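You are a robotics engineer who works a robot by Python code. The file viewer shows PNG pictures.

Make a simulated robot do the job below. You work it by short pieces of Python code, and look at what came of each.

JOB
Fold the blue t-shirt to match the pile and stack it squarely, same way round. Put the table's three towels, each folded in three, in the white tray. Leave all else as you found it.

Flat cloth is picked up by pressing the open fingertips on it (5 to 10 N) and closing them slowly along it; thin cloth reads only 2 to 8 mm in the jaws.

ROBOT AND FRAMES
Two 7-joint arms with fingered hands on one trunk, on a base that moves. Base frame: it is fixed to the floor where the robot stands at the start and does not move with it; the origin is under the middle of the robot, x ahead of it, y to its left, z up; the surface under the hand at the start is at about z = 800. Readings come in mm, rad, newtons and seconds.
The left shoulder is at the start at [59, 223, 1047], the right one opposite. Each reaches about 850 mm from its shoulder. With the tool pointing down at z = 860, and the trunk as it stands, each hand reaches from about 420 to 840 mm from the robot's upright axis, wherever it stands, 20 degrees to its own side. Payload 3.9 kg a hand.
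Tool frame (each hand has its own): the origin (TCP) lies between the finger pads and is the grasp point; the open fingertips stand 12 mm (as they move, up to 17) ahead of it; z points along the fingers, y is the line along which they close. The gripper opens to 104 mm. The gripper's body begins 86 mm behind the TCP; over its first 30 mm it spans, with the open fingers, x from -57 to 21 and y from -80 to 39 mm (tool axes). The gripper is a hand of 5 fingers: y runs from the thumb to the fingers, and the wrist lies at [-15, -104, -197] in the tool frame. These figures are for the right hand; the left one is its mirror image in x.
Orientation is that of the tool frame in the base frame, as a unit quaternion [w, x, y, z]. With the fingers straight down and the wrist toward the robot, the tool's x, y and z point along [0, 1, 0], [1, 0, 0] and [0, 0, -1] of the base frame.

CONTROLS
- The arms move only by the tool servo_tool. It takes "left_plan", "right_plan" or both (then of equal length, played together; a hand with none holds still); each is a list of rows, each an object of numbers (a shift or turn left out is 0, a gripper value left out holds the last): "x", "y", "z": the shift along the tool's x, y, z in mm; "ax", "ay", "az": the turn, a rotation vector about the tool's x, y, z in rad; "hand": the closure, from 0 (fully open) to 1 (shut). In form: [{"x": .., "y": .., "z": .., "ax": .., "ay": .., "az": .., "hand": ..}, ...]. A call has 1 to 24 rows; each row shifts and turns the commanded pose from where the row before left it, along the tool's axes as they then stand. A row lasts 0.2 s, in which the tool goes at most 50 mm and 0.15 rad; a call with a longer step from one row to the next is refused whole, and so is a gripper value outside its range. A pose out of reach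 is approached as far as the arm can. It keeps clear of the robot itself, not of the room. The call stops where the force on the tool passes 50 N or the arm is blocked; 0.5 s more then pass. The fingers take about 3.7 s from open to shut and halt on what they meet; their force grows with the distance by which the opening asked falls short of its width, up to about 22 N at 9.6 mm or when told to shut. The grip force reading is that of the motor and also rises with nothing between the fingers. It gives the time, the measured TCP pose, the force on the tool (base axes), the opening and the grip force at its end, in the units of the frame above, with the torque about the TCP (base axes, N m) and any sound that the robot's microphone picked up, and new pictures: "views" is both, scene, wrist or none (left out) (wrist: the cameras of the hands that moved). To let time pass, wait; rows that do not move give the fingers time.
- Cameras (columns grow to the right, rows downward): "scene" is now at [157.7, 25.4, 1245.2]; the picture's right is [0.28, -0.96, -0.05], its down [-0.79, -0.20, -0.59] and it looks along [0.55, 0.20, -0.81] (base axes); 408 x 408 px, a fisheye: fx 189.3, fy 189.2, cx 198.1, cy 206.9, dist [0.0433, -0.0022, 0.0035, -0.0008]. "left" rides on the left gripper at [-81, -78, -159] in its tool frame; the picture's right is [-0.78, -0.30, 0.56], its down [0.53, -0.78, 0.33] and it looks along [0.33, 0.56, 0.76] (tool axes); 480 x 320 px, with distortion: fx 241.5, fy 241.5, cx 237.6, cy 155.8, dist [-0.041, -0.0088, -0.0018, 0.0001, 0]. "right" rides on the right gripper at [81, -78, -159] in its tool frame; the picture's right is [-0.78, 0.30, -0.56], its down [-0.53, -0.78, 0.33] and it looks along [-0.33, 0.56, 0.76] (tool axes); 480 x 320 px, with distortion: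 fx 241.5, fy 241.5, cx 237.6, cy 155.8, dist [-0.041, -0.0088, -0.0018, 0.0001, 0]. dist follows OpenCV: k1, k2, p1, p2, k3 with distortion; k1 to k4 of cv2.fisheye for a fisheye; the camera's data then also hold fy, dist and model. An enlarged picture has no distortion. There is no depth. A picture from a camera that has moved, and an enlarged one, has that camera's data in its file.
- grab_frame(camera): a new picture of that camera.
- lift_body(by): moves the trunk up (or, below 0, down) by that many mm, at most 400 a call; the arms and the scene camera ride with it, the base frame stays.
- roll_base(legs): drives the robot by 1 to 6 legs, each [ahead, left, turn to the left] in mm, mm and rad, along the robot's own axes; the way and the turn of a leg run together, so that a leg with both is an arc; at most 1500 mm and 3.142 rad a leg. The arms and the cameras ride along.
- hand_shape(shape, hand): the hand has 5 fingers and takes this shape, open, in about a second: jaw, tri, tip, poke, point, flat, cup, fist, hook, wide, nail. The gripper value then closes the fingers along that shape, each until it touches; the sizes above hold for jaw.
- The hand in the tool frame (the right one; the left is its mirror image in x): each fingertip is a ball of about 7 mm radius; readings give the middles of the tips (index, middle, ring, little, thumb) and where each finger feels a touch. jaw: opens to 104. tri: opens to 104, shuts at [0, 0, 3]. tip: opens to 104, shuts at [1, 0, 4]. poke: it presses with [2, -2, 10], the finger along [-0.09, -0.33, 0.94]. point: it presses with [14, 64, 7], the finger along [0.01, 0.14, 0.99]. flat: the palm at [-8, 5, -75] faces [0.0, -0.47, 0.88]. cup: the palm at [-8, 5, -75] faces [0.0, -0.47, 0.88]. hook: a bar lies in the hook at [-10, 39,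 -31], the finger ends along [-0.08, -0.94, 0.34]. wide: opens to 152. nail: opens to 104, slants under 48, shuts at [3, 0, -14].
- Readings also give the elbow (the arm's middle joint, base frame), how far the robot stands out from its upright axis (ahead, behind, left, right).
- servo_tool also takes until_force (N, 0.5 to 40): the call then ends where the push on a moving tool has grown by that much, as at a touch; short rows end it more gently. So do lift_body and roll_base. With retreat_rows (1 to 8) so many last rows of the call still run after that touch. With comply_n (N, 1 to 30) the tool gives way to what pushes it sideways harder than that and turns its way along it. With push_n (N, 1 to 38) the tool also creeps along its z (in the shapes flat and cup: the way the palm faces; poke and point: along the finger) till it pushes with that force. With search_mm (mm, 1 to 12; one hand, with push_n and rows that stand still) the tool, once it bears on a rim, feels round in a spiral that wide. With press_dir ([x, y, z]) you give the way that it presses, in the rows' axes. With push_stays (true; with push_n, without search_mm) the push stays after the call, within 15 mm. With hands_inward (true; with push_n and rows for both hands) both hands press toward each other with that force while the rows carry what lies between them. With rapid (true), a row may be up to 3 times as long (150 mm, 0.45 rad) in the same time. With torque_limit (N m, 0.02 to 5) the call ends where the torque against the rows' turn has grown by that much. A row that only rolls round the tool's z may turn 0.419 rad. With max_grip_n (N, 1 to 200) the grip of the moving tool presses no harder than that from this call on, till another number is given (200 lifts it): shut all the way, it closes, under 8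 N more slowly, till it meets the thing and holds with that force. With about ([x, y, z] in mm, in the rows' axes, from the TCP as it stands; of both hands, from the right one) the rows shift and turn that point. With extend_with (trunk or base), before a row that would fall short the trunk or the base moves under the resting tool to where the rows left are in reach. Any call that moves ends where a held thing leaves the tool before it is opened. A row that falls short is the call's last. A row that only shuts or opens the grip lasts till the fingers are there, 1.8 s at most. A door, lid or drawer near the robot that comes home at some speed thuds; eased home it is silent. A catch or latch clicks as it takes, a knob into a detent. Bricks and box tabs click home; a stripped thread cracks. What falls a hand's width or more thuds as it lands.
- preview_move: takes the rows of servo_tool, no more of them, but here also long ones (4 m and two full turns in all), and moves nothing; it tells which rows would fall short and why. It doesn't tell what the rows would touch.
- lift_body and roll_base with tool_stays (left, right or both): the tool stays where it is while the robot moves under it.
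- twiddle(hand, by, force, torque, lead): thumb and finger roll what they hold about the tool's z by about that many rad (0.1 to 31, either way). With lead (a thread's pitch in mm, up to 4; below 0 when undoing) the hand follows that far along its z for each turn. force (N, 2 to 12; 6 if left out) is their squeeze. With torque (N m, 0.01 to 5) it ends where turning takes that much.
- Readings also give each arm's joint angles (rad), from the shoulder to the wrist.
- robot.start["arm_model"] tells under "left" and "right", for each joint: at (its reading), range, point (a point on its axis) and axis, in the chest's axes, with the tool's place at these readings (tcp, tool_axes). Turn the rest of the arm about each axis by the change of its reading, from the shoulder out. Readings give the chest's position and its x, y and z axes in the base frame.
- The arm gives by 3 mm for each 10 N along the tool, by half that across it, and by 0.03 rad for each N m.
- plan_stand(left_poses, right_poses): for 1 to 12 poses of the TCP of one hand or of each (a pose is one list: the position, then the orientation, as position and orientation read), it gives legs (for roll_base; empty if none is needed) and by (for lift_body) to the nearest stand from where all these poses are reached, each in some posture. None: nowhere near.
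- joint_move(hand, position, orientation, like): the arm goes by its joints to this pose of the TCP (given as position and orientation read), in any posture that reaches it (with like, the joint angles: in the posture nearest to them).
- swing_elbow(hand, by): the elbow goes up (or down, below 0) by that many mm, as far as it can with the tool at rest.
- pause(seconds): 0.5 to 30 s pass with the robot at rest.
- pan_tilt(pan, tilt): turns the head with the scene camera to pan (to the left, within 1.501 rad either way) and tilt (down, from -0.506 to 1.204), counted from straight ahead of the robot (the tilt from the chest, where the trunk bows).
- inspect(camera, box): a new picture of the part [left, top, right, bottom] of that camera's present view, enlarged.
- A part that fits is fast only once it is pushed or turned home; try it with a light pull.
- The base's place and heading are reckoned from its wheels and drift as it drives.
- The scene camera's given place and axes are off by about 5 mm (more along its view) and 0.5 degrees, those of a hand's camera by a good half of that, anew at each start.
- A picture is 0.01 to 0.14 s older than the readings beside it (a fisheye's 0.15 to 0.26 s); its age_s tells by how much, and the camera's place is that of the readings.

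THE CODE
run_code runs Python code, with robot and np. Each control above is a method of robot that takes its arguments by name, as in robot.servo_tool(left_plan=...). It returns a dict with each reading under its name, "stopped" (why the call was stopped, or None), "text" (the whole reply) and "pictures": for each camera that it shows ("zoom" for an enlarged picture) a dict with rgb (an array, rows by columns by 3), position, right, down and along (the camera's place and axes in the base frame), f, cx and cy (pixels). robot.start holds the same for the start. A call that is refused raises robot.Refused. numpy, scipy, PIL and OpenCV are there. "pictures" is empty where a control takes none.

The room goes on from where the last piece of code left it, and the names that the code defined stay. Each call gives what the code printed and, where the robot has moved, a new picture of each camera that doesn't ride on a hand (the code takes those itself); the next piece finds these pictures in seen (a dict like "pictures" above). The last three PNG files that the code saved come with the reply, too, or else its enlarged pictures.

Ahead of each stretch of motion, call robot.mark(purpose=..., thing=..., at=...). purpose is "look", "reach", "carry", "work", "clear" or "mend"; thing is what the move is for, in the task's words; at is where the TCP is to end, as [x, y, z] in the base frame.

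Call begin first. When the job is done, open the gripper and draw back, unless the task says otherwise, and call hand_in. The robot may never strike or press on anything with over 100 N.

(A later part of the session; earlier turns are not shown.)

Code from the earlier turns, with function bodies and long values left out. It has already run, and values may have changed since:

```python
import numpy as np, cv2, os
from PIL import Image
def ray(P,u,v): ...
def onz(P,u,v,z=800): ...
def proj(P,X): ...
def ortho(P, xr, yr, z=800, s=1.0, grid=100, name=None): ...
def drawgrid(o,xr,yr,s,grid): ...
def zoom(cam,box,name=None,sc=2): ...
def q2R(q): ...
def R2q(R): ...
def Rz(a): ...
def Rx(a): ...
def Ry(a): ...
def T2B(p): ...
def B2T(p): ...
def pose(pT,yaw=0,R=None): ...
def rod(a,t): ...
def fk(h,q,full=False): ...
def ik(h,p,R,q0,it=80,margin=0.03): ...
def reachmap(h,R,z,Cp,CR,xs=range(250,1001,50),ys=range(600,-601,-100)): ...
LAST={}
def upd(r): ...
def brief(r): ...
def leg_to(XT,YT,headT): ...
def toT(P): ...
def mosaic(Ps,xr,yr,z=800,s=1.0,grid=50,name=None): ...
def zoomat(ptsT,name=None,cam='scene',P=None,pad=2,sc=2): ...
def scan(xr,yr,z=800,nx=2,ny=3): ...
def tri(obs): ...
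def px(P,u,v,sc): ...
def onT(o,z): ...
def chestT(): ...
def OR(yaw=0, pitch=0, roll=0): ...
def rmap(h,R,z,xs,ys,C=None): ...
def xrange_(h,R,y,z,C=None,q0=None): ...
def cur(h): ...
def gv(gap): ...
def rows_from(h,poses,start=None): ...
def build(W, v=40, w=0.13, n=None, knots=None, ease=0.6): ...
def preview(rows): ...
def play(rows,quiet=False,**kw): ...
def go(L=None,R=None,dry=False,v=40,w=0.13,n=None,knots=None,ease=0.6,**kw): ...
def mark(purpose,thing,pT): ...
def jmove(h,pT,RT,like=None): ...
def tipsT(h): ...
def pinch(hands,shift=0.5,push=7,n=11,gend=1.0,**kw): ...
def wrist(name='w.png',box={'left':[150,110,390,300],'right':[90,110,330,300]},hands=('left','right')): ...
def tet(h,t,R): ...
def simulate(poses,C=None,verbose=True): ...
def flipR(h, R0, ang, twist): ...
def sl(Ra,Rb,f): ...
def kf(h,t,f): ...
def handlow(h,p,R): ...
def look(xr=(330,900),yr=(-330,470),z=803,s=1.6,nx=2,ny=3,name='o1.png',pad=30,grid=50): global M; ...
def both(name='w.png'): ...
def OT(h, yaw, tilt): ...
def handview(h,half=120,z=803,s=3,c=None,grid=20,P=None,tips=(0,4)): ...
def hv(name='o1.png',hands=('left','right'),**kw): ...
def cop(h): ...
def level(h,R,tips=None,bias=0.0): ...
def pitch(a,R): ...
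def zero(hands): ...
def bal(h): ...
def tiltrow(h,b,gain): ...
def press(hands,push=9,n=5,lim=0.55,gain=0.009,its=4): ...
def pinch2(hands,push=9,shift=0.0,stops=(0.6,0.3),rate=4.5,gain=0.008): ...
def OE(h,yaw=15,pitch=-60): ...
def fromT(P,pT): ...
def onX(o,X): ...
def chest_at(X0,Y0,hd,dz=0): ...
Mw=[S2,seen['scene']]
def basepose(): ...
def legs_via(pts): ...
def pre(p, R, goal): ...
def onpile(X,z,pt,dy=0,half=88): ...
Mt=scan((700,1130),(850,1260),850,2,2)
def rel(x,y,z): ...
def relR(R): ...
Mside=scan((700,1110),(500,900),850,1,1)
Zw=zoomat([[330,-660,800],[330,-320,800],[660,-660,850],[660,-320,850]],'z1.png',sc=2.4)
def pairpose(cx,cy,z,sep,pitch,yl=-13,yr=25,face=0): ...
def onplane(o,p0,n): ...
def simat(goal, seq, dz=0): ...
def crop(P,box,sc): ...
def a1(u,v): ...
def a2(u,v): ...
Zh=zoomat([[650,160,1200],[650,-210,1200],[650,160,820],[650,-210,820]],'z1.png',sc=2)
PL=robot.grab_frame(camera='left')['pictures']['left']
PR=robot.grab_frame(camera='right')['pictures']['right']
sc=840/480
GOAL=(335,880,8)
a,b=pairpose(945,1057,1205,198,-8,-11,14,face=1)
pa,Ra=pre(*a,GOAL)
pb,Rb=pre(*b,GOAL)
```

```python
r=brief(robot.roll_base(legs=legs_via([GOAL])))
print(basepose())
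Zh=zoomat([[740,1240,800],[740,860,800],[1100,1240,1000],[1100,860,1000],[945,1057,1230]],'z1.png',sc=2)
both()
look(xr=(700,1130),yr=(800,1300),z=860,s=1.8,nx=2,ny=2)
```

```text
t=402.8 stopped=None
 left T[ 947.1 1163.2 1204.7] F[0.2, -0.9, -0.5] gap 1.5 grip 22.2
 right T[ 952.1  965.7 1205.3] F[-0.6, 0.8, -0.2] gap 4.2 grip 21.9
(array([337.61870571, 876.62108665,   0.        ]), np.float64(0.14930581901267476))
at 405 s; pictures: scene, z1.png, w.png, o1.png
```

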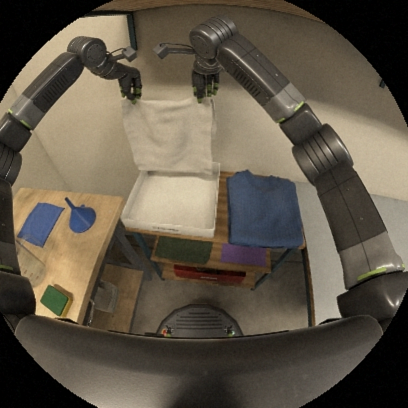

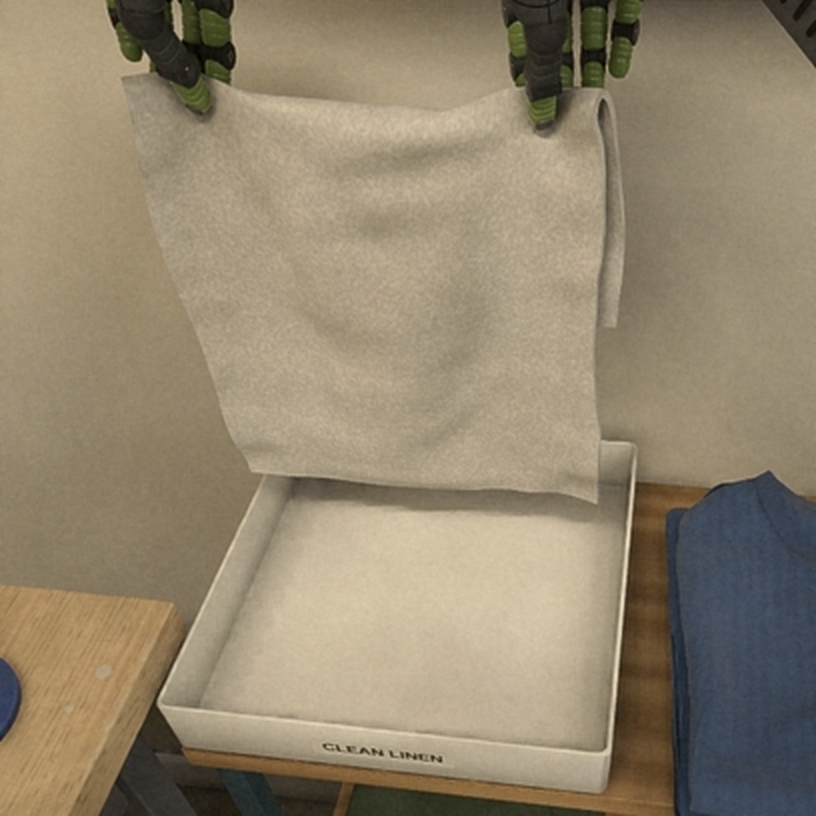

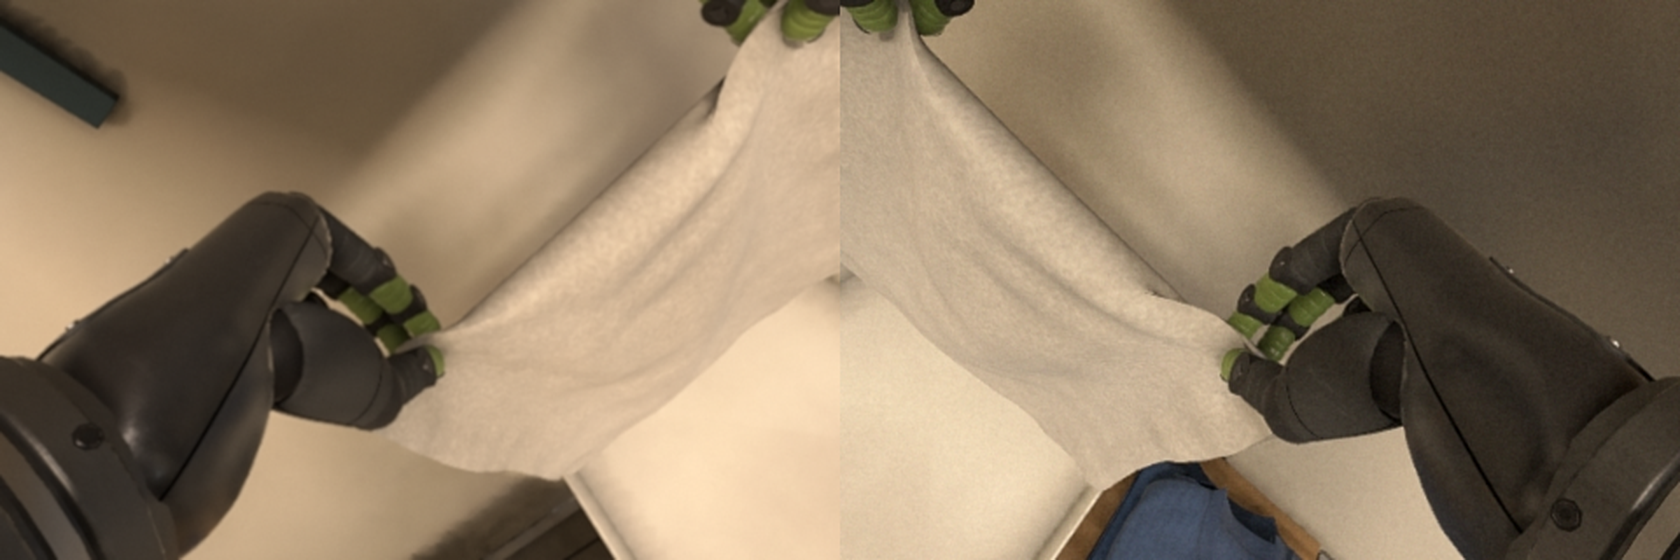

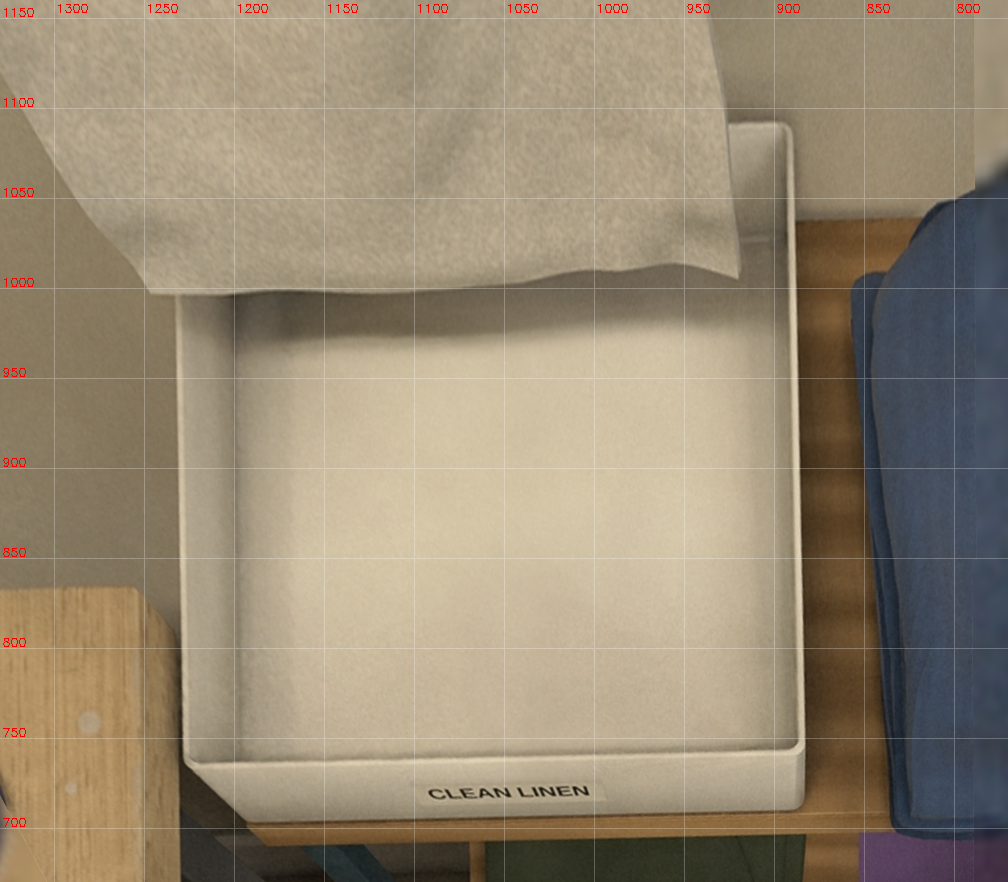

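```python
def tp(x,z,pitch,sep=198,y0=1057.5,f=1.1): return pairpose(x,y0+(x-955)*np.tan(np.radians(f)),z,sep,pitch,-11,14,face=f)
def gos(seq,g=None,**kw):
    gs=g if isinstance(g,(list,tuple)) else [None]*(len(seq)-1)+[g]
    return go(L=[(s[0][0],s[0][1],gg) for s,gg in zip(seq,gs)],R=[(s[1][0],s[1][1],gg) for s,gg in zip(seq,gs)],**kw)
s1=[tp(960,1150,-8),tp(955,1110,-8),tp(925,1080,-8),tp(865,1020,-5),tp(808,962,0)]
s2=[tp(825,947,4),tp(872,900,10),tp(937,838,18)]
gos(s1+s2,v=25,dry=True)
mark('work','white towel',(808,1055,962))
gos(s1,v=18)
print('elbow L',B2T(LAST['left_elbow']))
Zh=zoomat([[740,1240,800],[740,860,800],[1100,1240,860],[1100,860,860],[808,1057,1000]],'z1.png',sc=2)
both()
```

```text
25 rows: every row is in reach
left fingertips at the last pose, as now bent (base frame): [[686.0, 1320.0, 831.0], [684.0, 1335.0, 831.0], [679.0, 1352.0, 835.0], [684.0, 1368.0, 845.0], [671.0, 1324.0, 838.0]]
right fingertips at the last pose, as now bent (base frame): [[727.0, 1142.0, 831.0], [734.0, 1125.0, 830.0], [738.0, 1108.0, 834.0], [749.0, 1097.0, 844.0], [715.0, 1131.0, 839.0]]
t=410.4 stopped=None
 left T[ 807.6 1153.1  962.1] F[-0.1, -0.9, -0.1] gap 1.5 grip 21.6
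 right T[810.2 955.5 961.2] F[-0.4, 0.9, -0.3] gap 4.2 grip 22.2
   left joints allow a turn about the tool's z of: [3.316, -2.443]
   right joints allow a turn about the tool's z of: [2.094, -3.665]
elbow L [ 479.09423403 1385.9952074  1175.        ]
at 410 s; pictures: scene, z1.png, w.png
```

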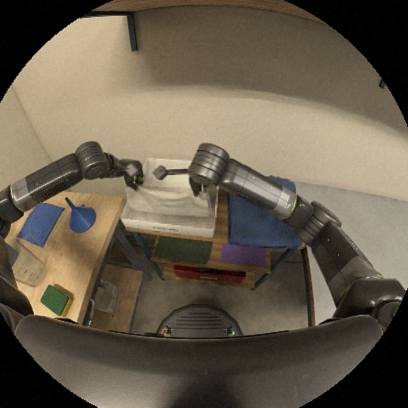

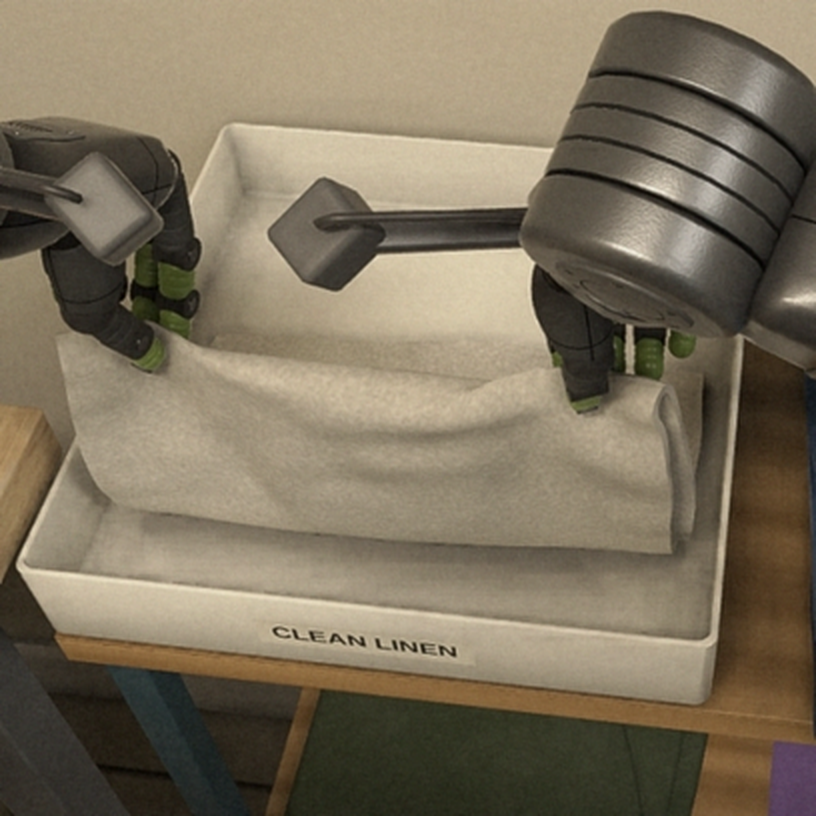

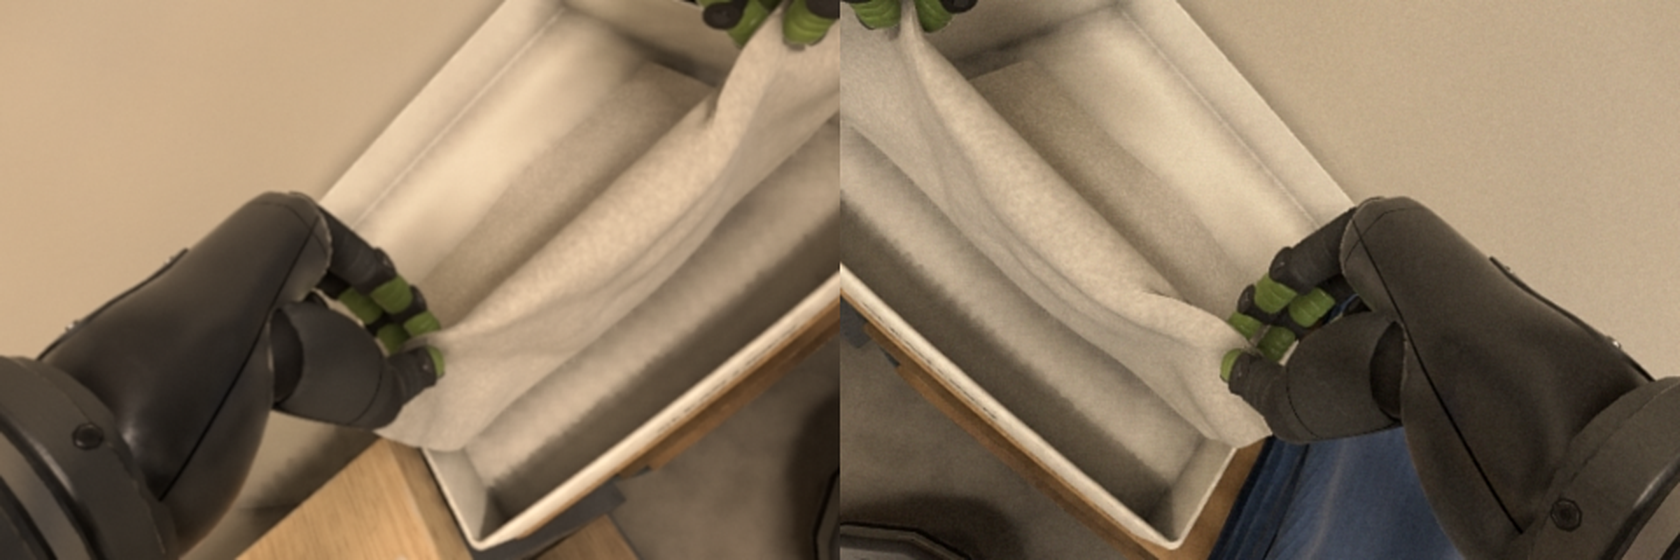

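```python
hv(half=200,s=1.9,z=808,tips=(0,))
Z2=zoomat([[790,880,800],[790,980,800],[980,880,800],[980,980,800],[808,930,975]],'z2.png',sc=2)
for uv in [(215,336),(450,338),(702,373)]:
    print(np.round(onplane(px(Zh,*uv,2),[0,0,808],np.array([0,0,1.]))))
```

```text
[ 945. 1207.  808.]
[ 965. 1064.  808.]
[959. 908. 808.]
at 410 s; pictures: o1.png, z2.png
```

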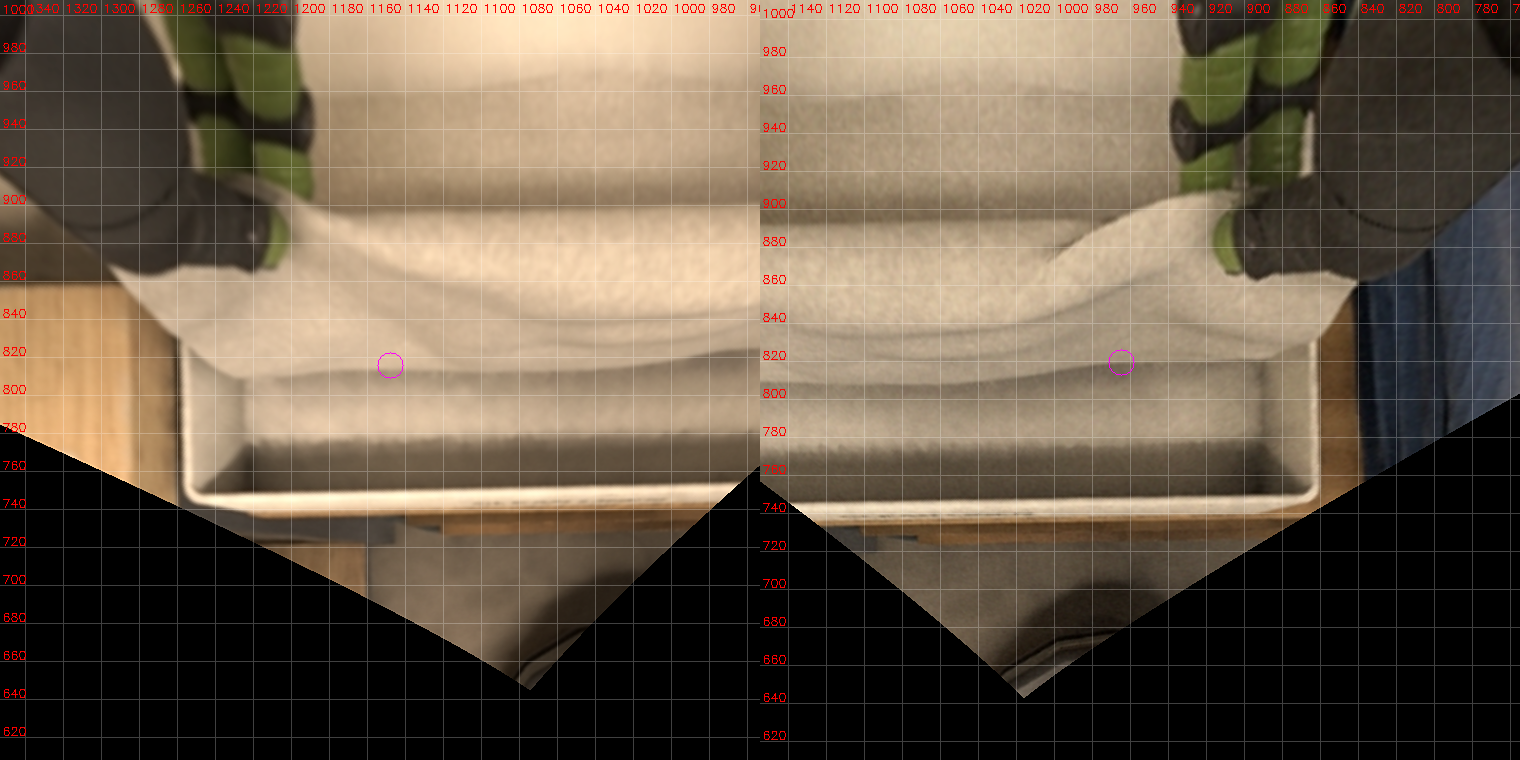

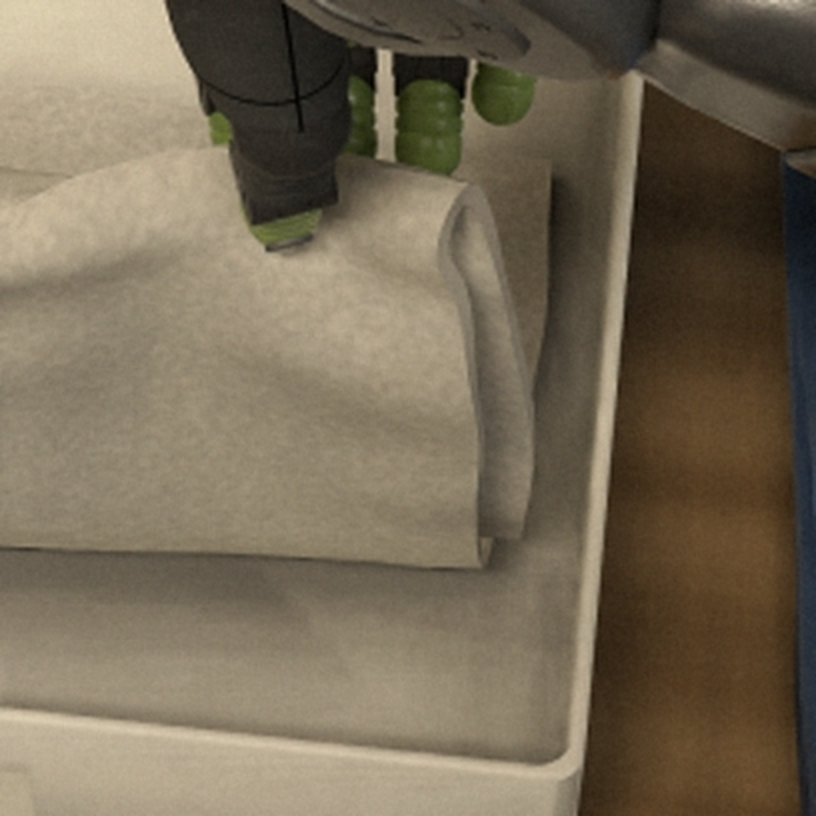

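```python
mark('work','white towel',(935,1057,845))
gos([tp(826,948,4),tp(875,902,10),tp(932,848,18)],v=14)
Zh=zoomat([[740,1240,800],[740,860,800],[1000,1240,860],[1000,860,860]],'z1.png',sc=2)
Z2=zoomat([[790,880,800],[790,980,800],[980,880,800],[980,980,850]],'z2.png',sc=2)
hv(half=170,s=2.2,z=815,tips=(0,4))
```

```text
t=413.4 stopped=None
 left T[ 929.7 1156.8  847. ] F[-0.1, -1.0, -0.1] gap 1.1 grip 21.5
 right T[934.4 958.1 848.5] F[-1.0, 0.9, 0.2] gap 3.8 grip 22.2
   left joints allow a turn about the tool's z of: [0.349, -1.222]
   right joints allow a turn about the tool's z of: [0.698, -0.698]
at 415 s; pictures: scene, z1.png, z2.png, o1.png
```

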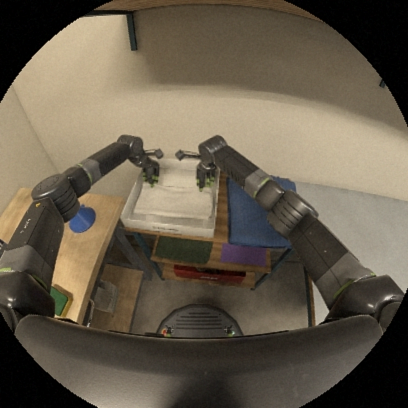

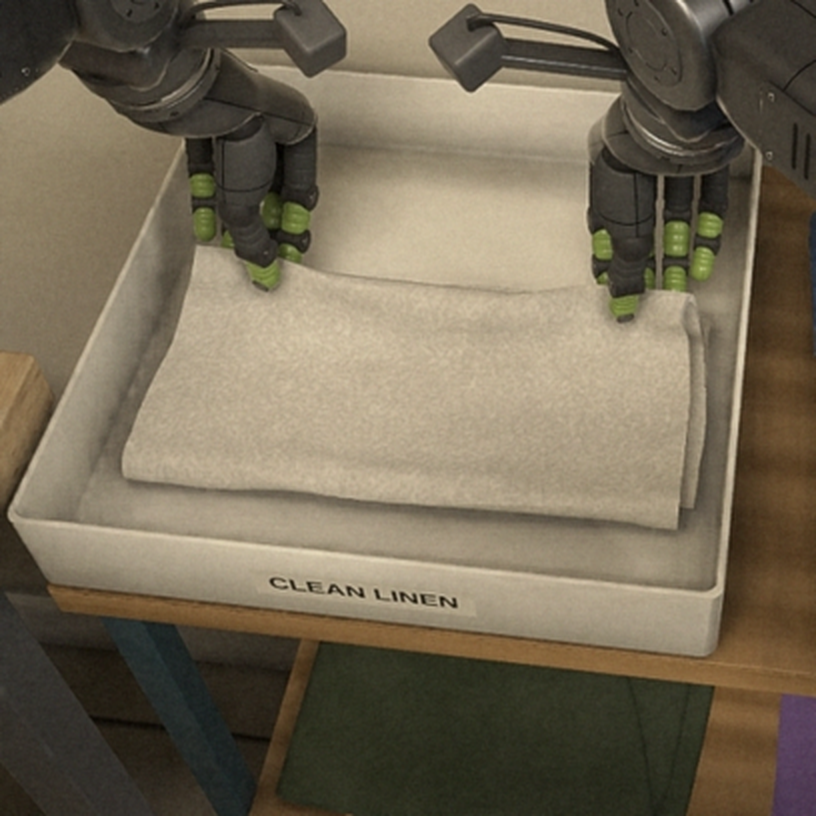

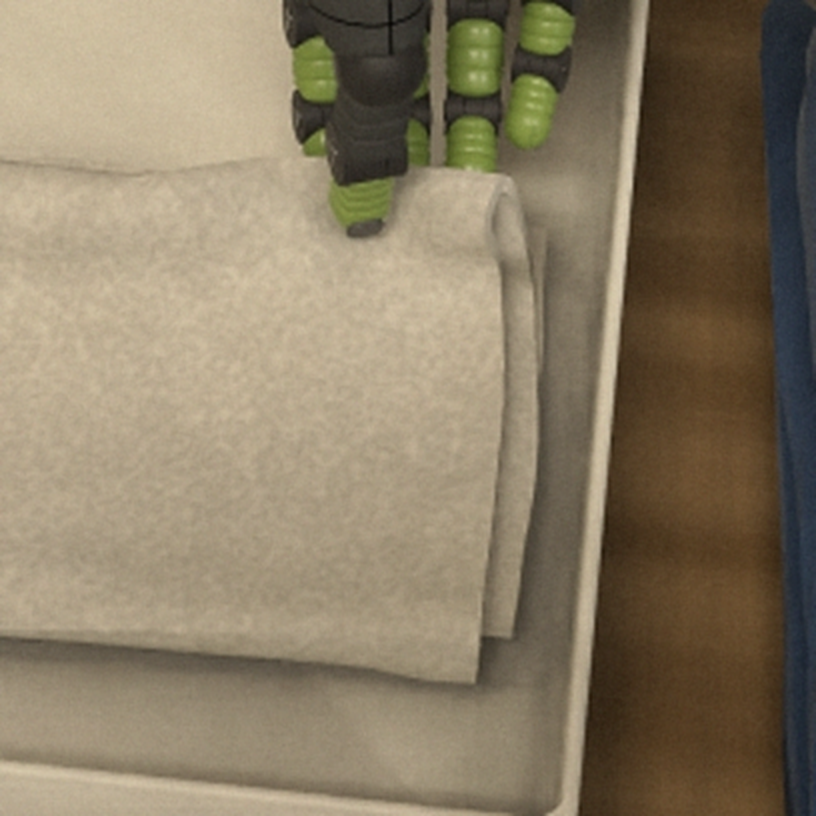

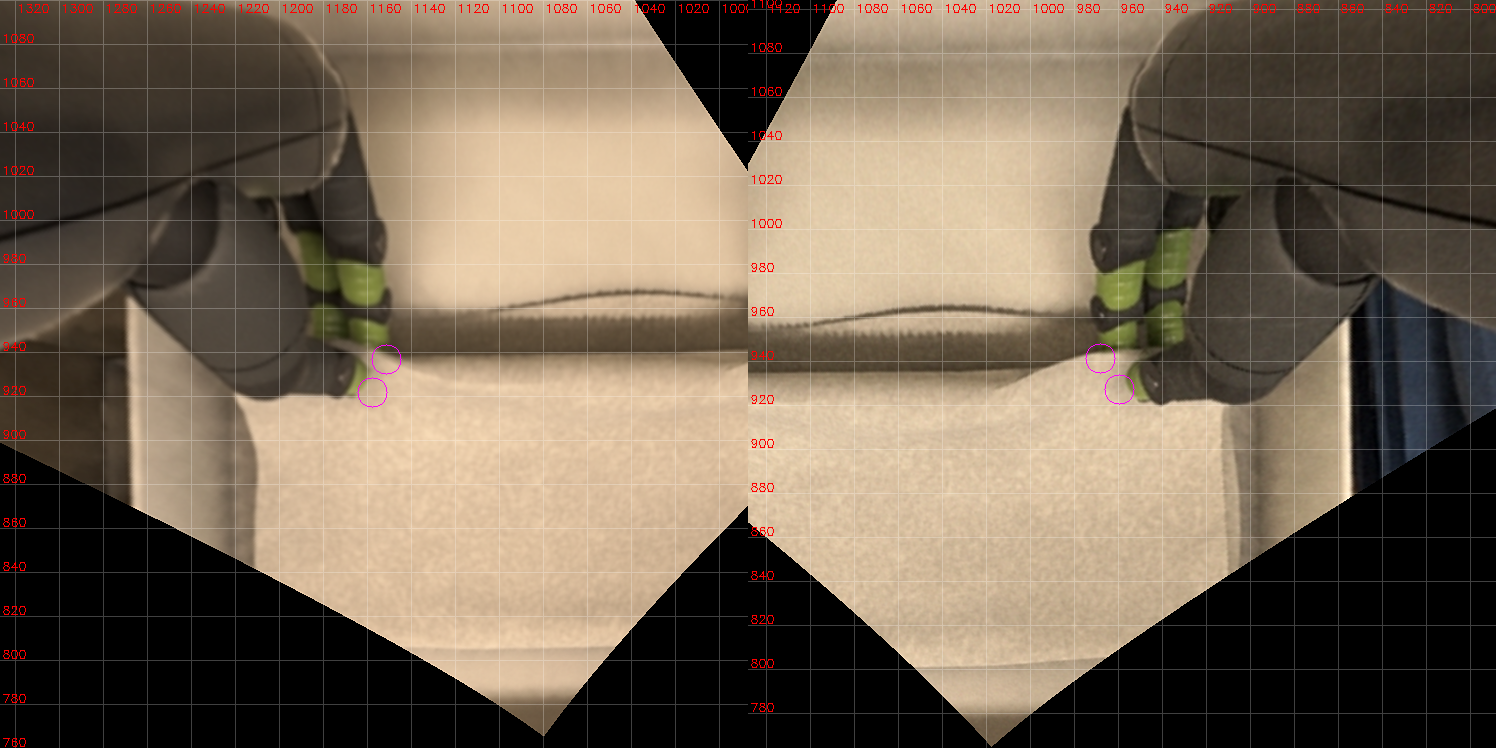

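```python
gos([tp(948,832,18)],v=8,quiet=True)
mark('clear','white towel',(930,1057,930))
gos([tp(962,833,18)],g=gv(30),v=8,n=7,quiet=True)
gos([tp(968,862,15,sep=200),tp(930,930,0,sep=215)],g=[gv(40),gv(46)],v=22)
Zh=zoomat([[740,1240,800],[740,860,800],[1000,1240,860],[1000,860,860]],'z1.png',sc=2)
hv(half=190,s=2,z=818,tips=(0,))
```

```text
t=422.3 stopped=None
 left T[ 928.  1164.1  930.2] F[-0.1, -0.4, -0.3] gap 46.0 grip 0.1
 right T[932.  949.8 930.5] F[-0.4, 0.0, -0.1] gap 46.0 grip 0.0
   left joints allow a turn about the tool's z of: [1.222, -1.92]
   right joints allow a turn about the tool's z of: [1.396, -1.571]
at 422 s; pictures: scene, z1.png, o1.png
```

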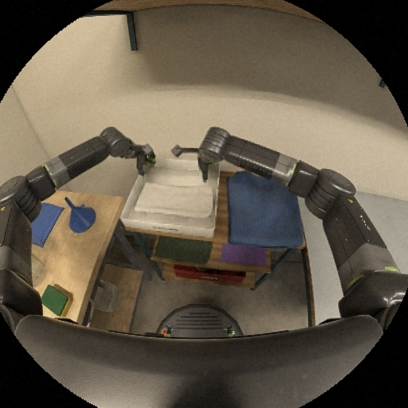

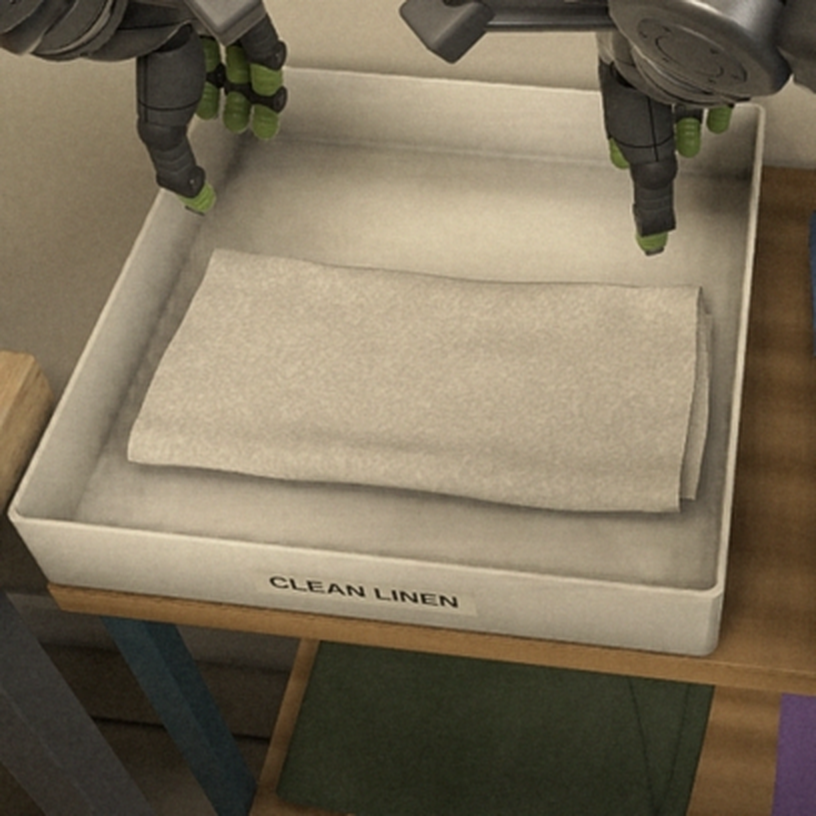

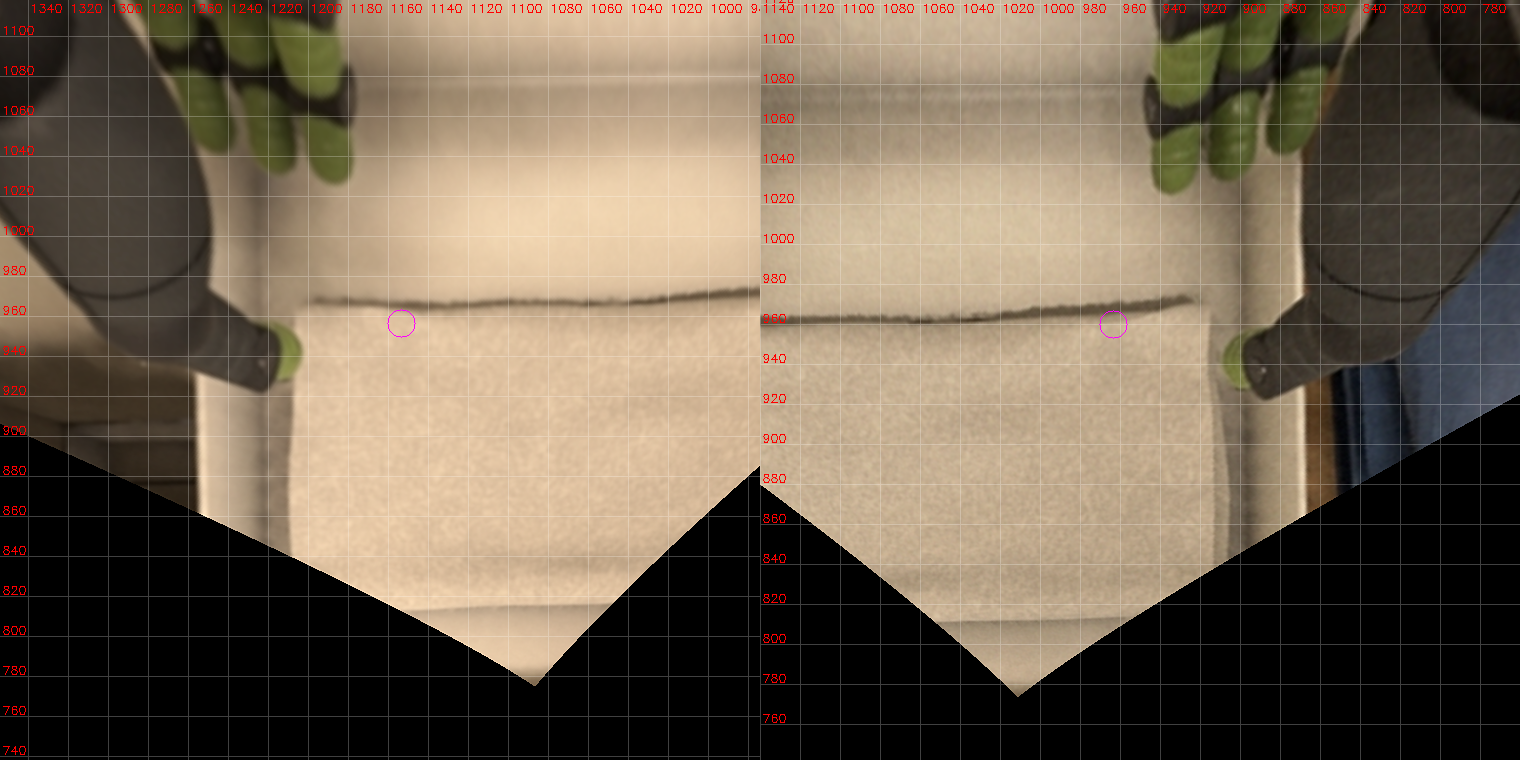

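```python
A_=mosaic(Mt,(540,1130),(-700,-260),803,1.8);B_=mosaic(Mside,(540,1130),(-700,-260),803,1.8)
mosaic(Mt,(540,1130),(-700,-260),803,1.8,name='o1.png');mosaic(Mside,(540,1130),(-700,-260),803,1.8,name='z1.png')
Image.fromarray(Zw['rgb']).resize((1000,1000),Image.LANCZOS).save('z2.png')
print([np.round(B2T(m[0]['position'])) for m in (Mt,Mside,Mw)])
```

```text
[array([ 364.,  845., 1422.]), array([  52.,  826., 1422.]), array([ -24.,  132., 1421.])]
at 422 s; pictures: o1.png, z1.png, z2.png
```

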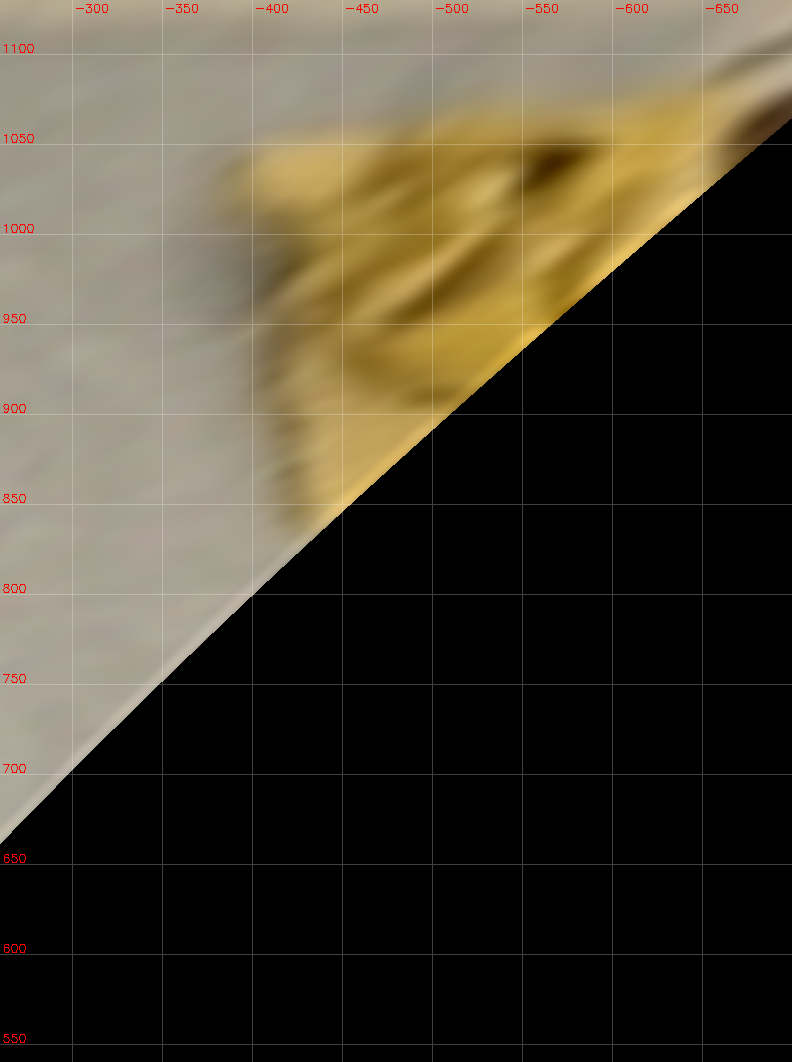

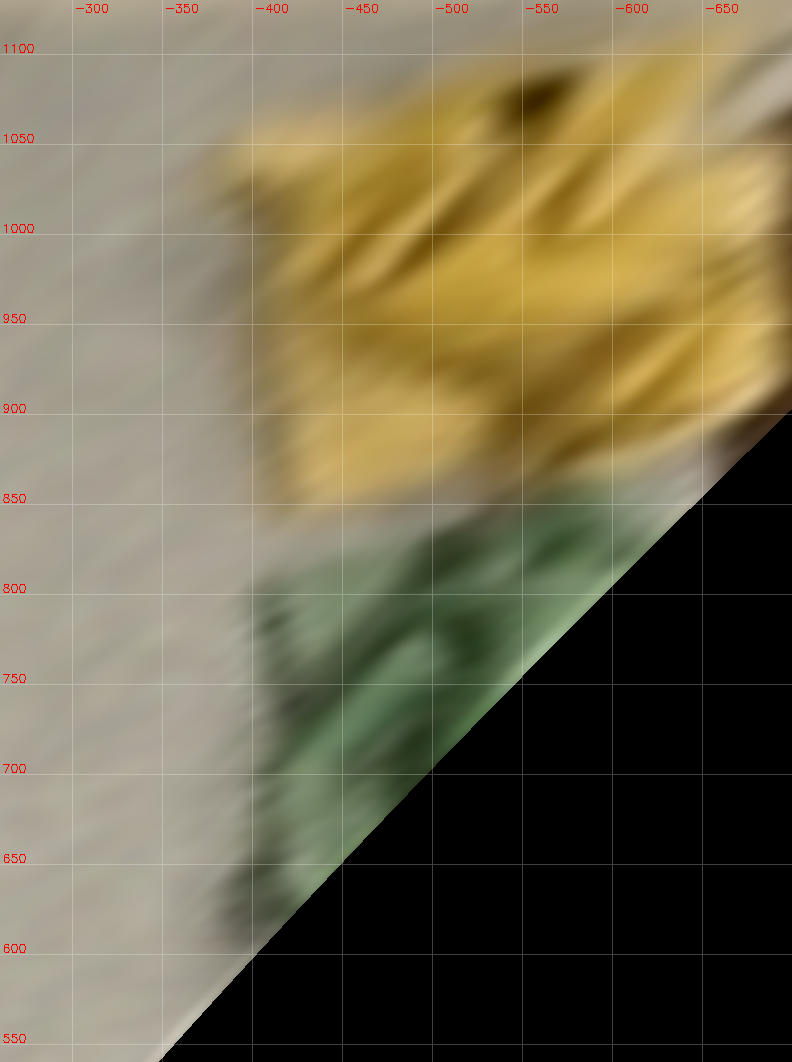

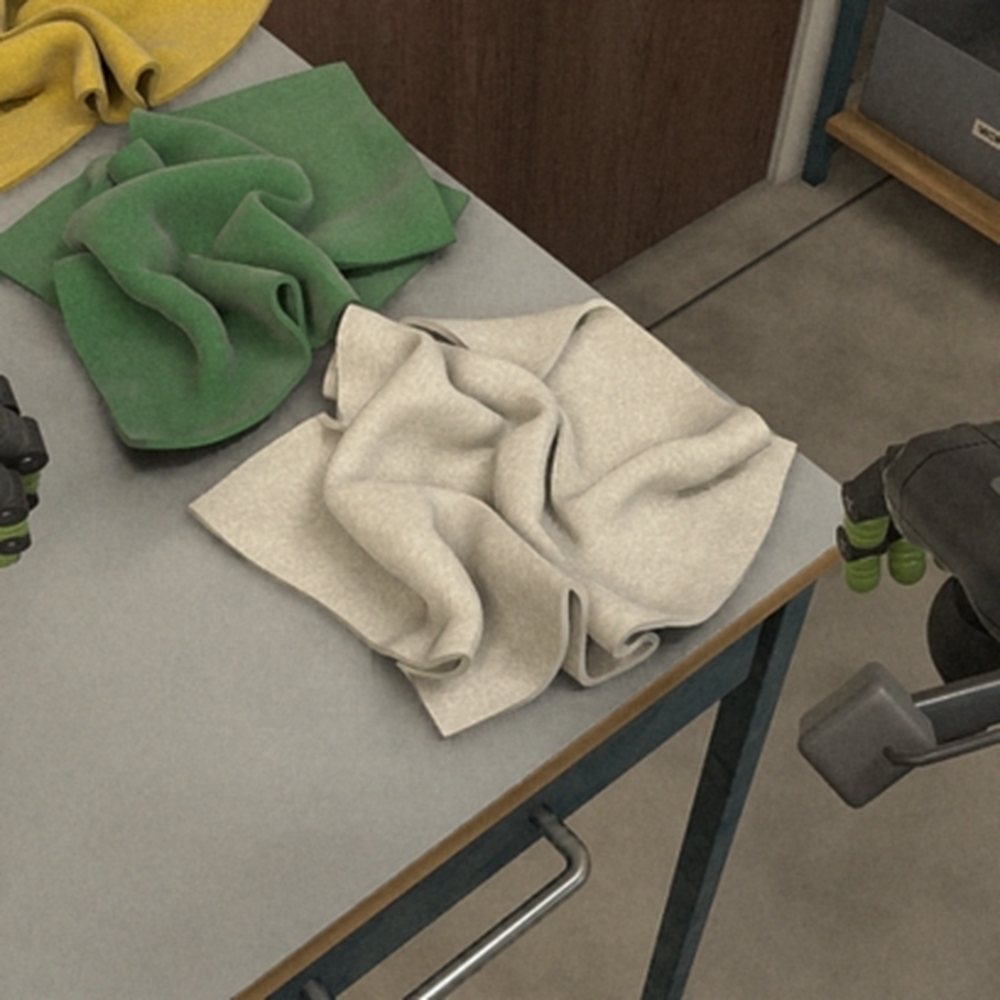

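```python
GOAL_TRAY=(337.6,876.6,8.55)
mark('reach','green towel',(720,-400,1080))
go(L=[(rel(540,150,1090),relR(OR(-25,-10)),gv(46))],R=[(rel(520,-110,1090),relR(OR(15,-10)),gv(46))],v=35,quiet=True)
print('elbow L',B2T(LAST['left_elbow']),'R',B2T(LAST['right_elbow']))
r=brief(robot.roll_base(legs=legs_via([(-20,865,3),(-10,250,-12),(150,-140,-35)])))
print(basepose())
look(xr=(520,1110),yr=(-690,-260),z=803,s=1.9,nx=3,ny=2)
Zg=zoomat([[560,-290,800],[560,-660,800],[850,-290,850],[850,-660,850]],'z1.png',sc=2.4)
both()
```

```text
elbow L [ 516.32624382 1363.84171    1227.        ] R [ 671.1777978   498.30950596 1192.        ]
t=432.6 stopped=None
 left T[ 702.5 -285.4 1090.3] F[-0.4, -0.2, -0.6] gap 46.0 grip 0.1
 right T[ 542.8 -491.8 1090. ] F[-0.3, 0.4, -0.1] gap 46.0 grip 0.1
(array([ 170.89377137, -115.31729665,    0.        ]), np.float64(-0.5806941809873252))
at 433 s; pictures: scene, o1.png, z1.png, w.png
```

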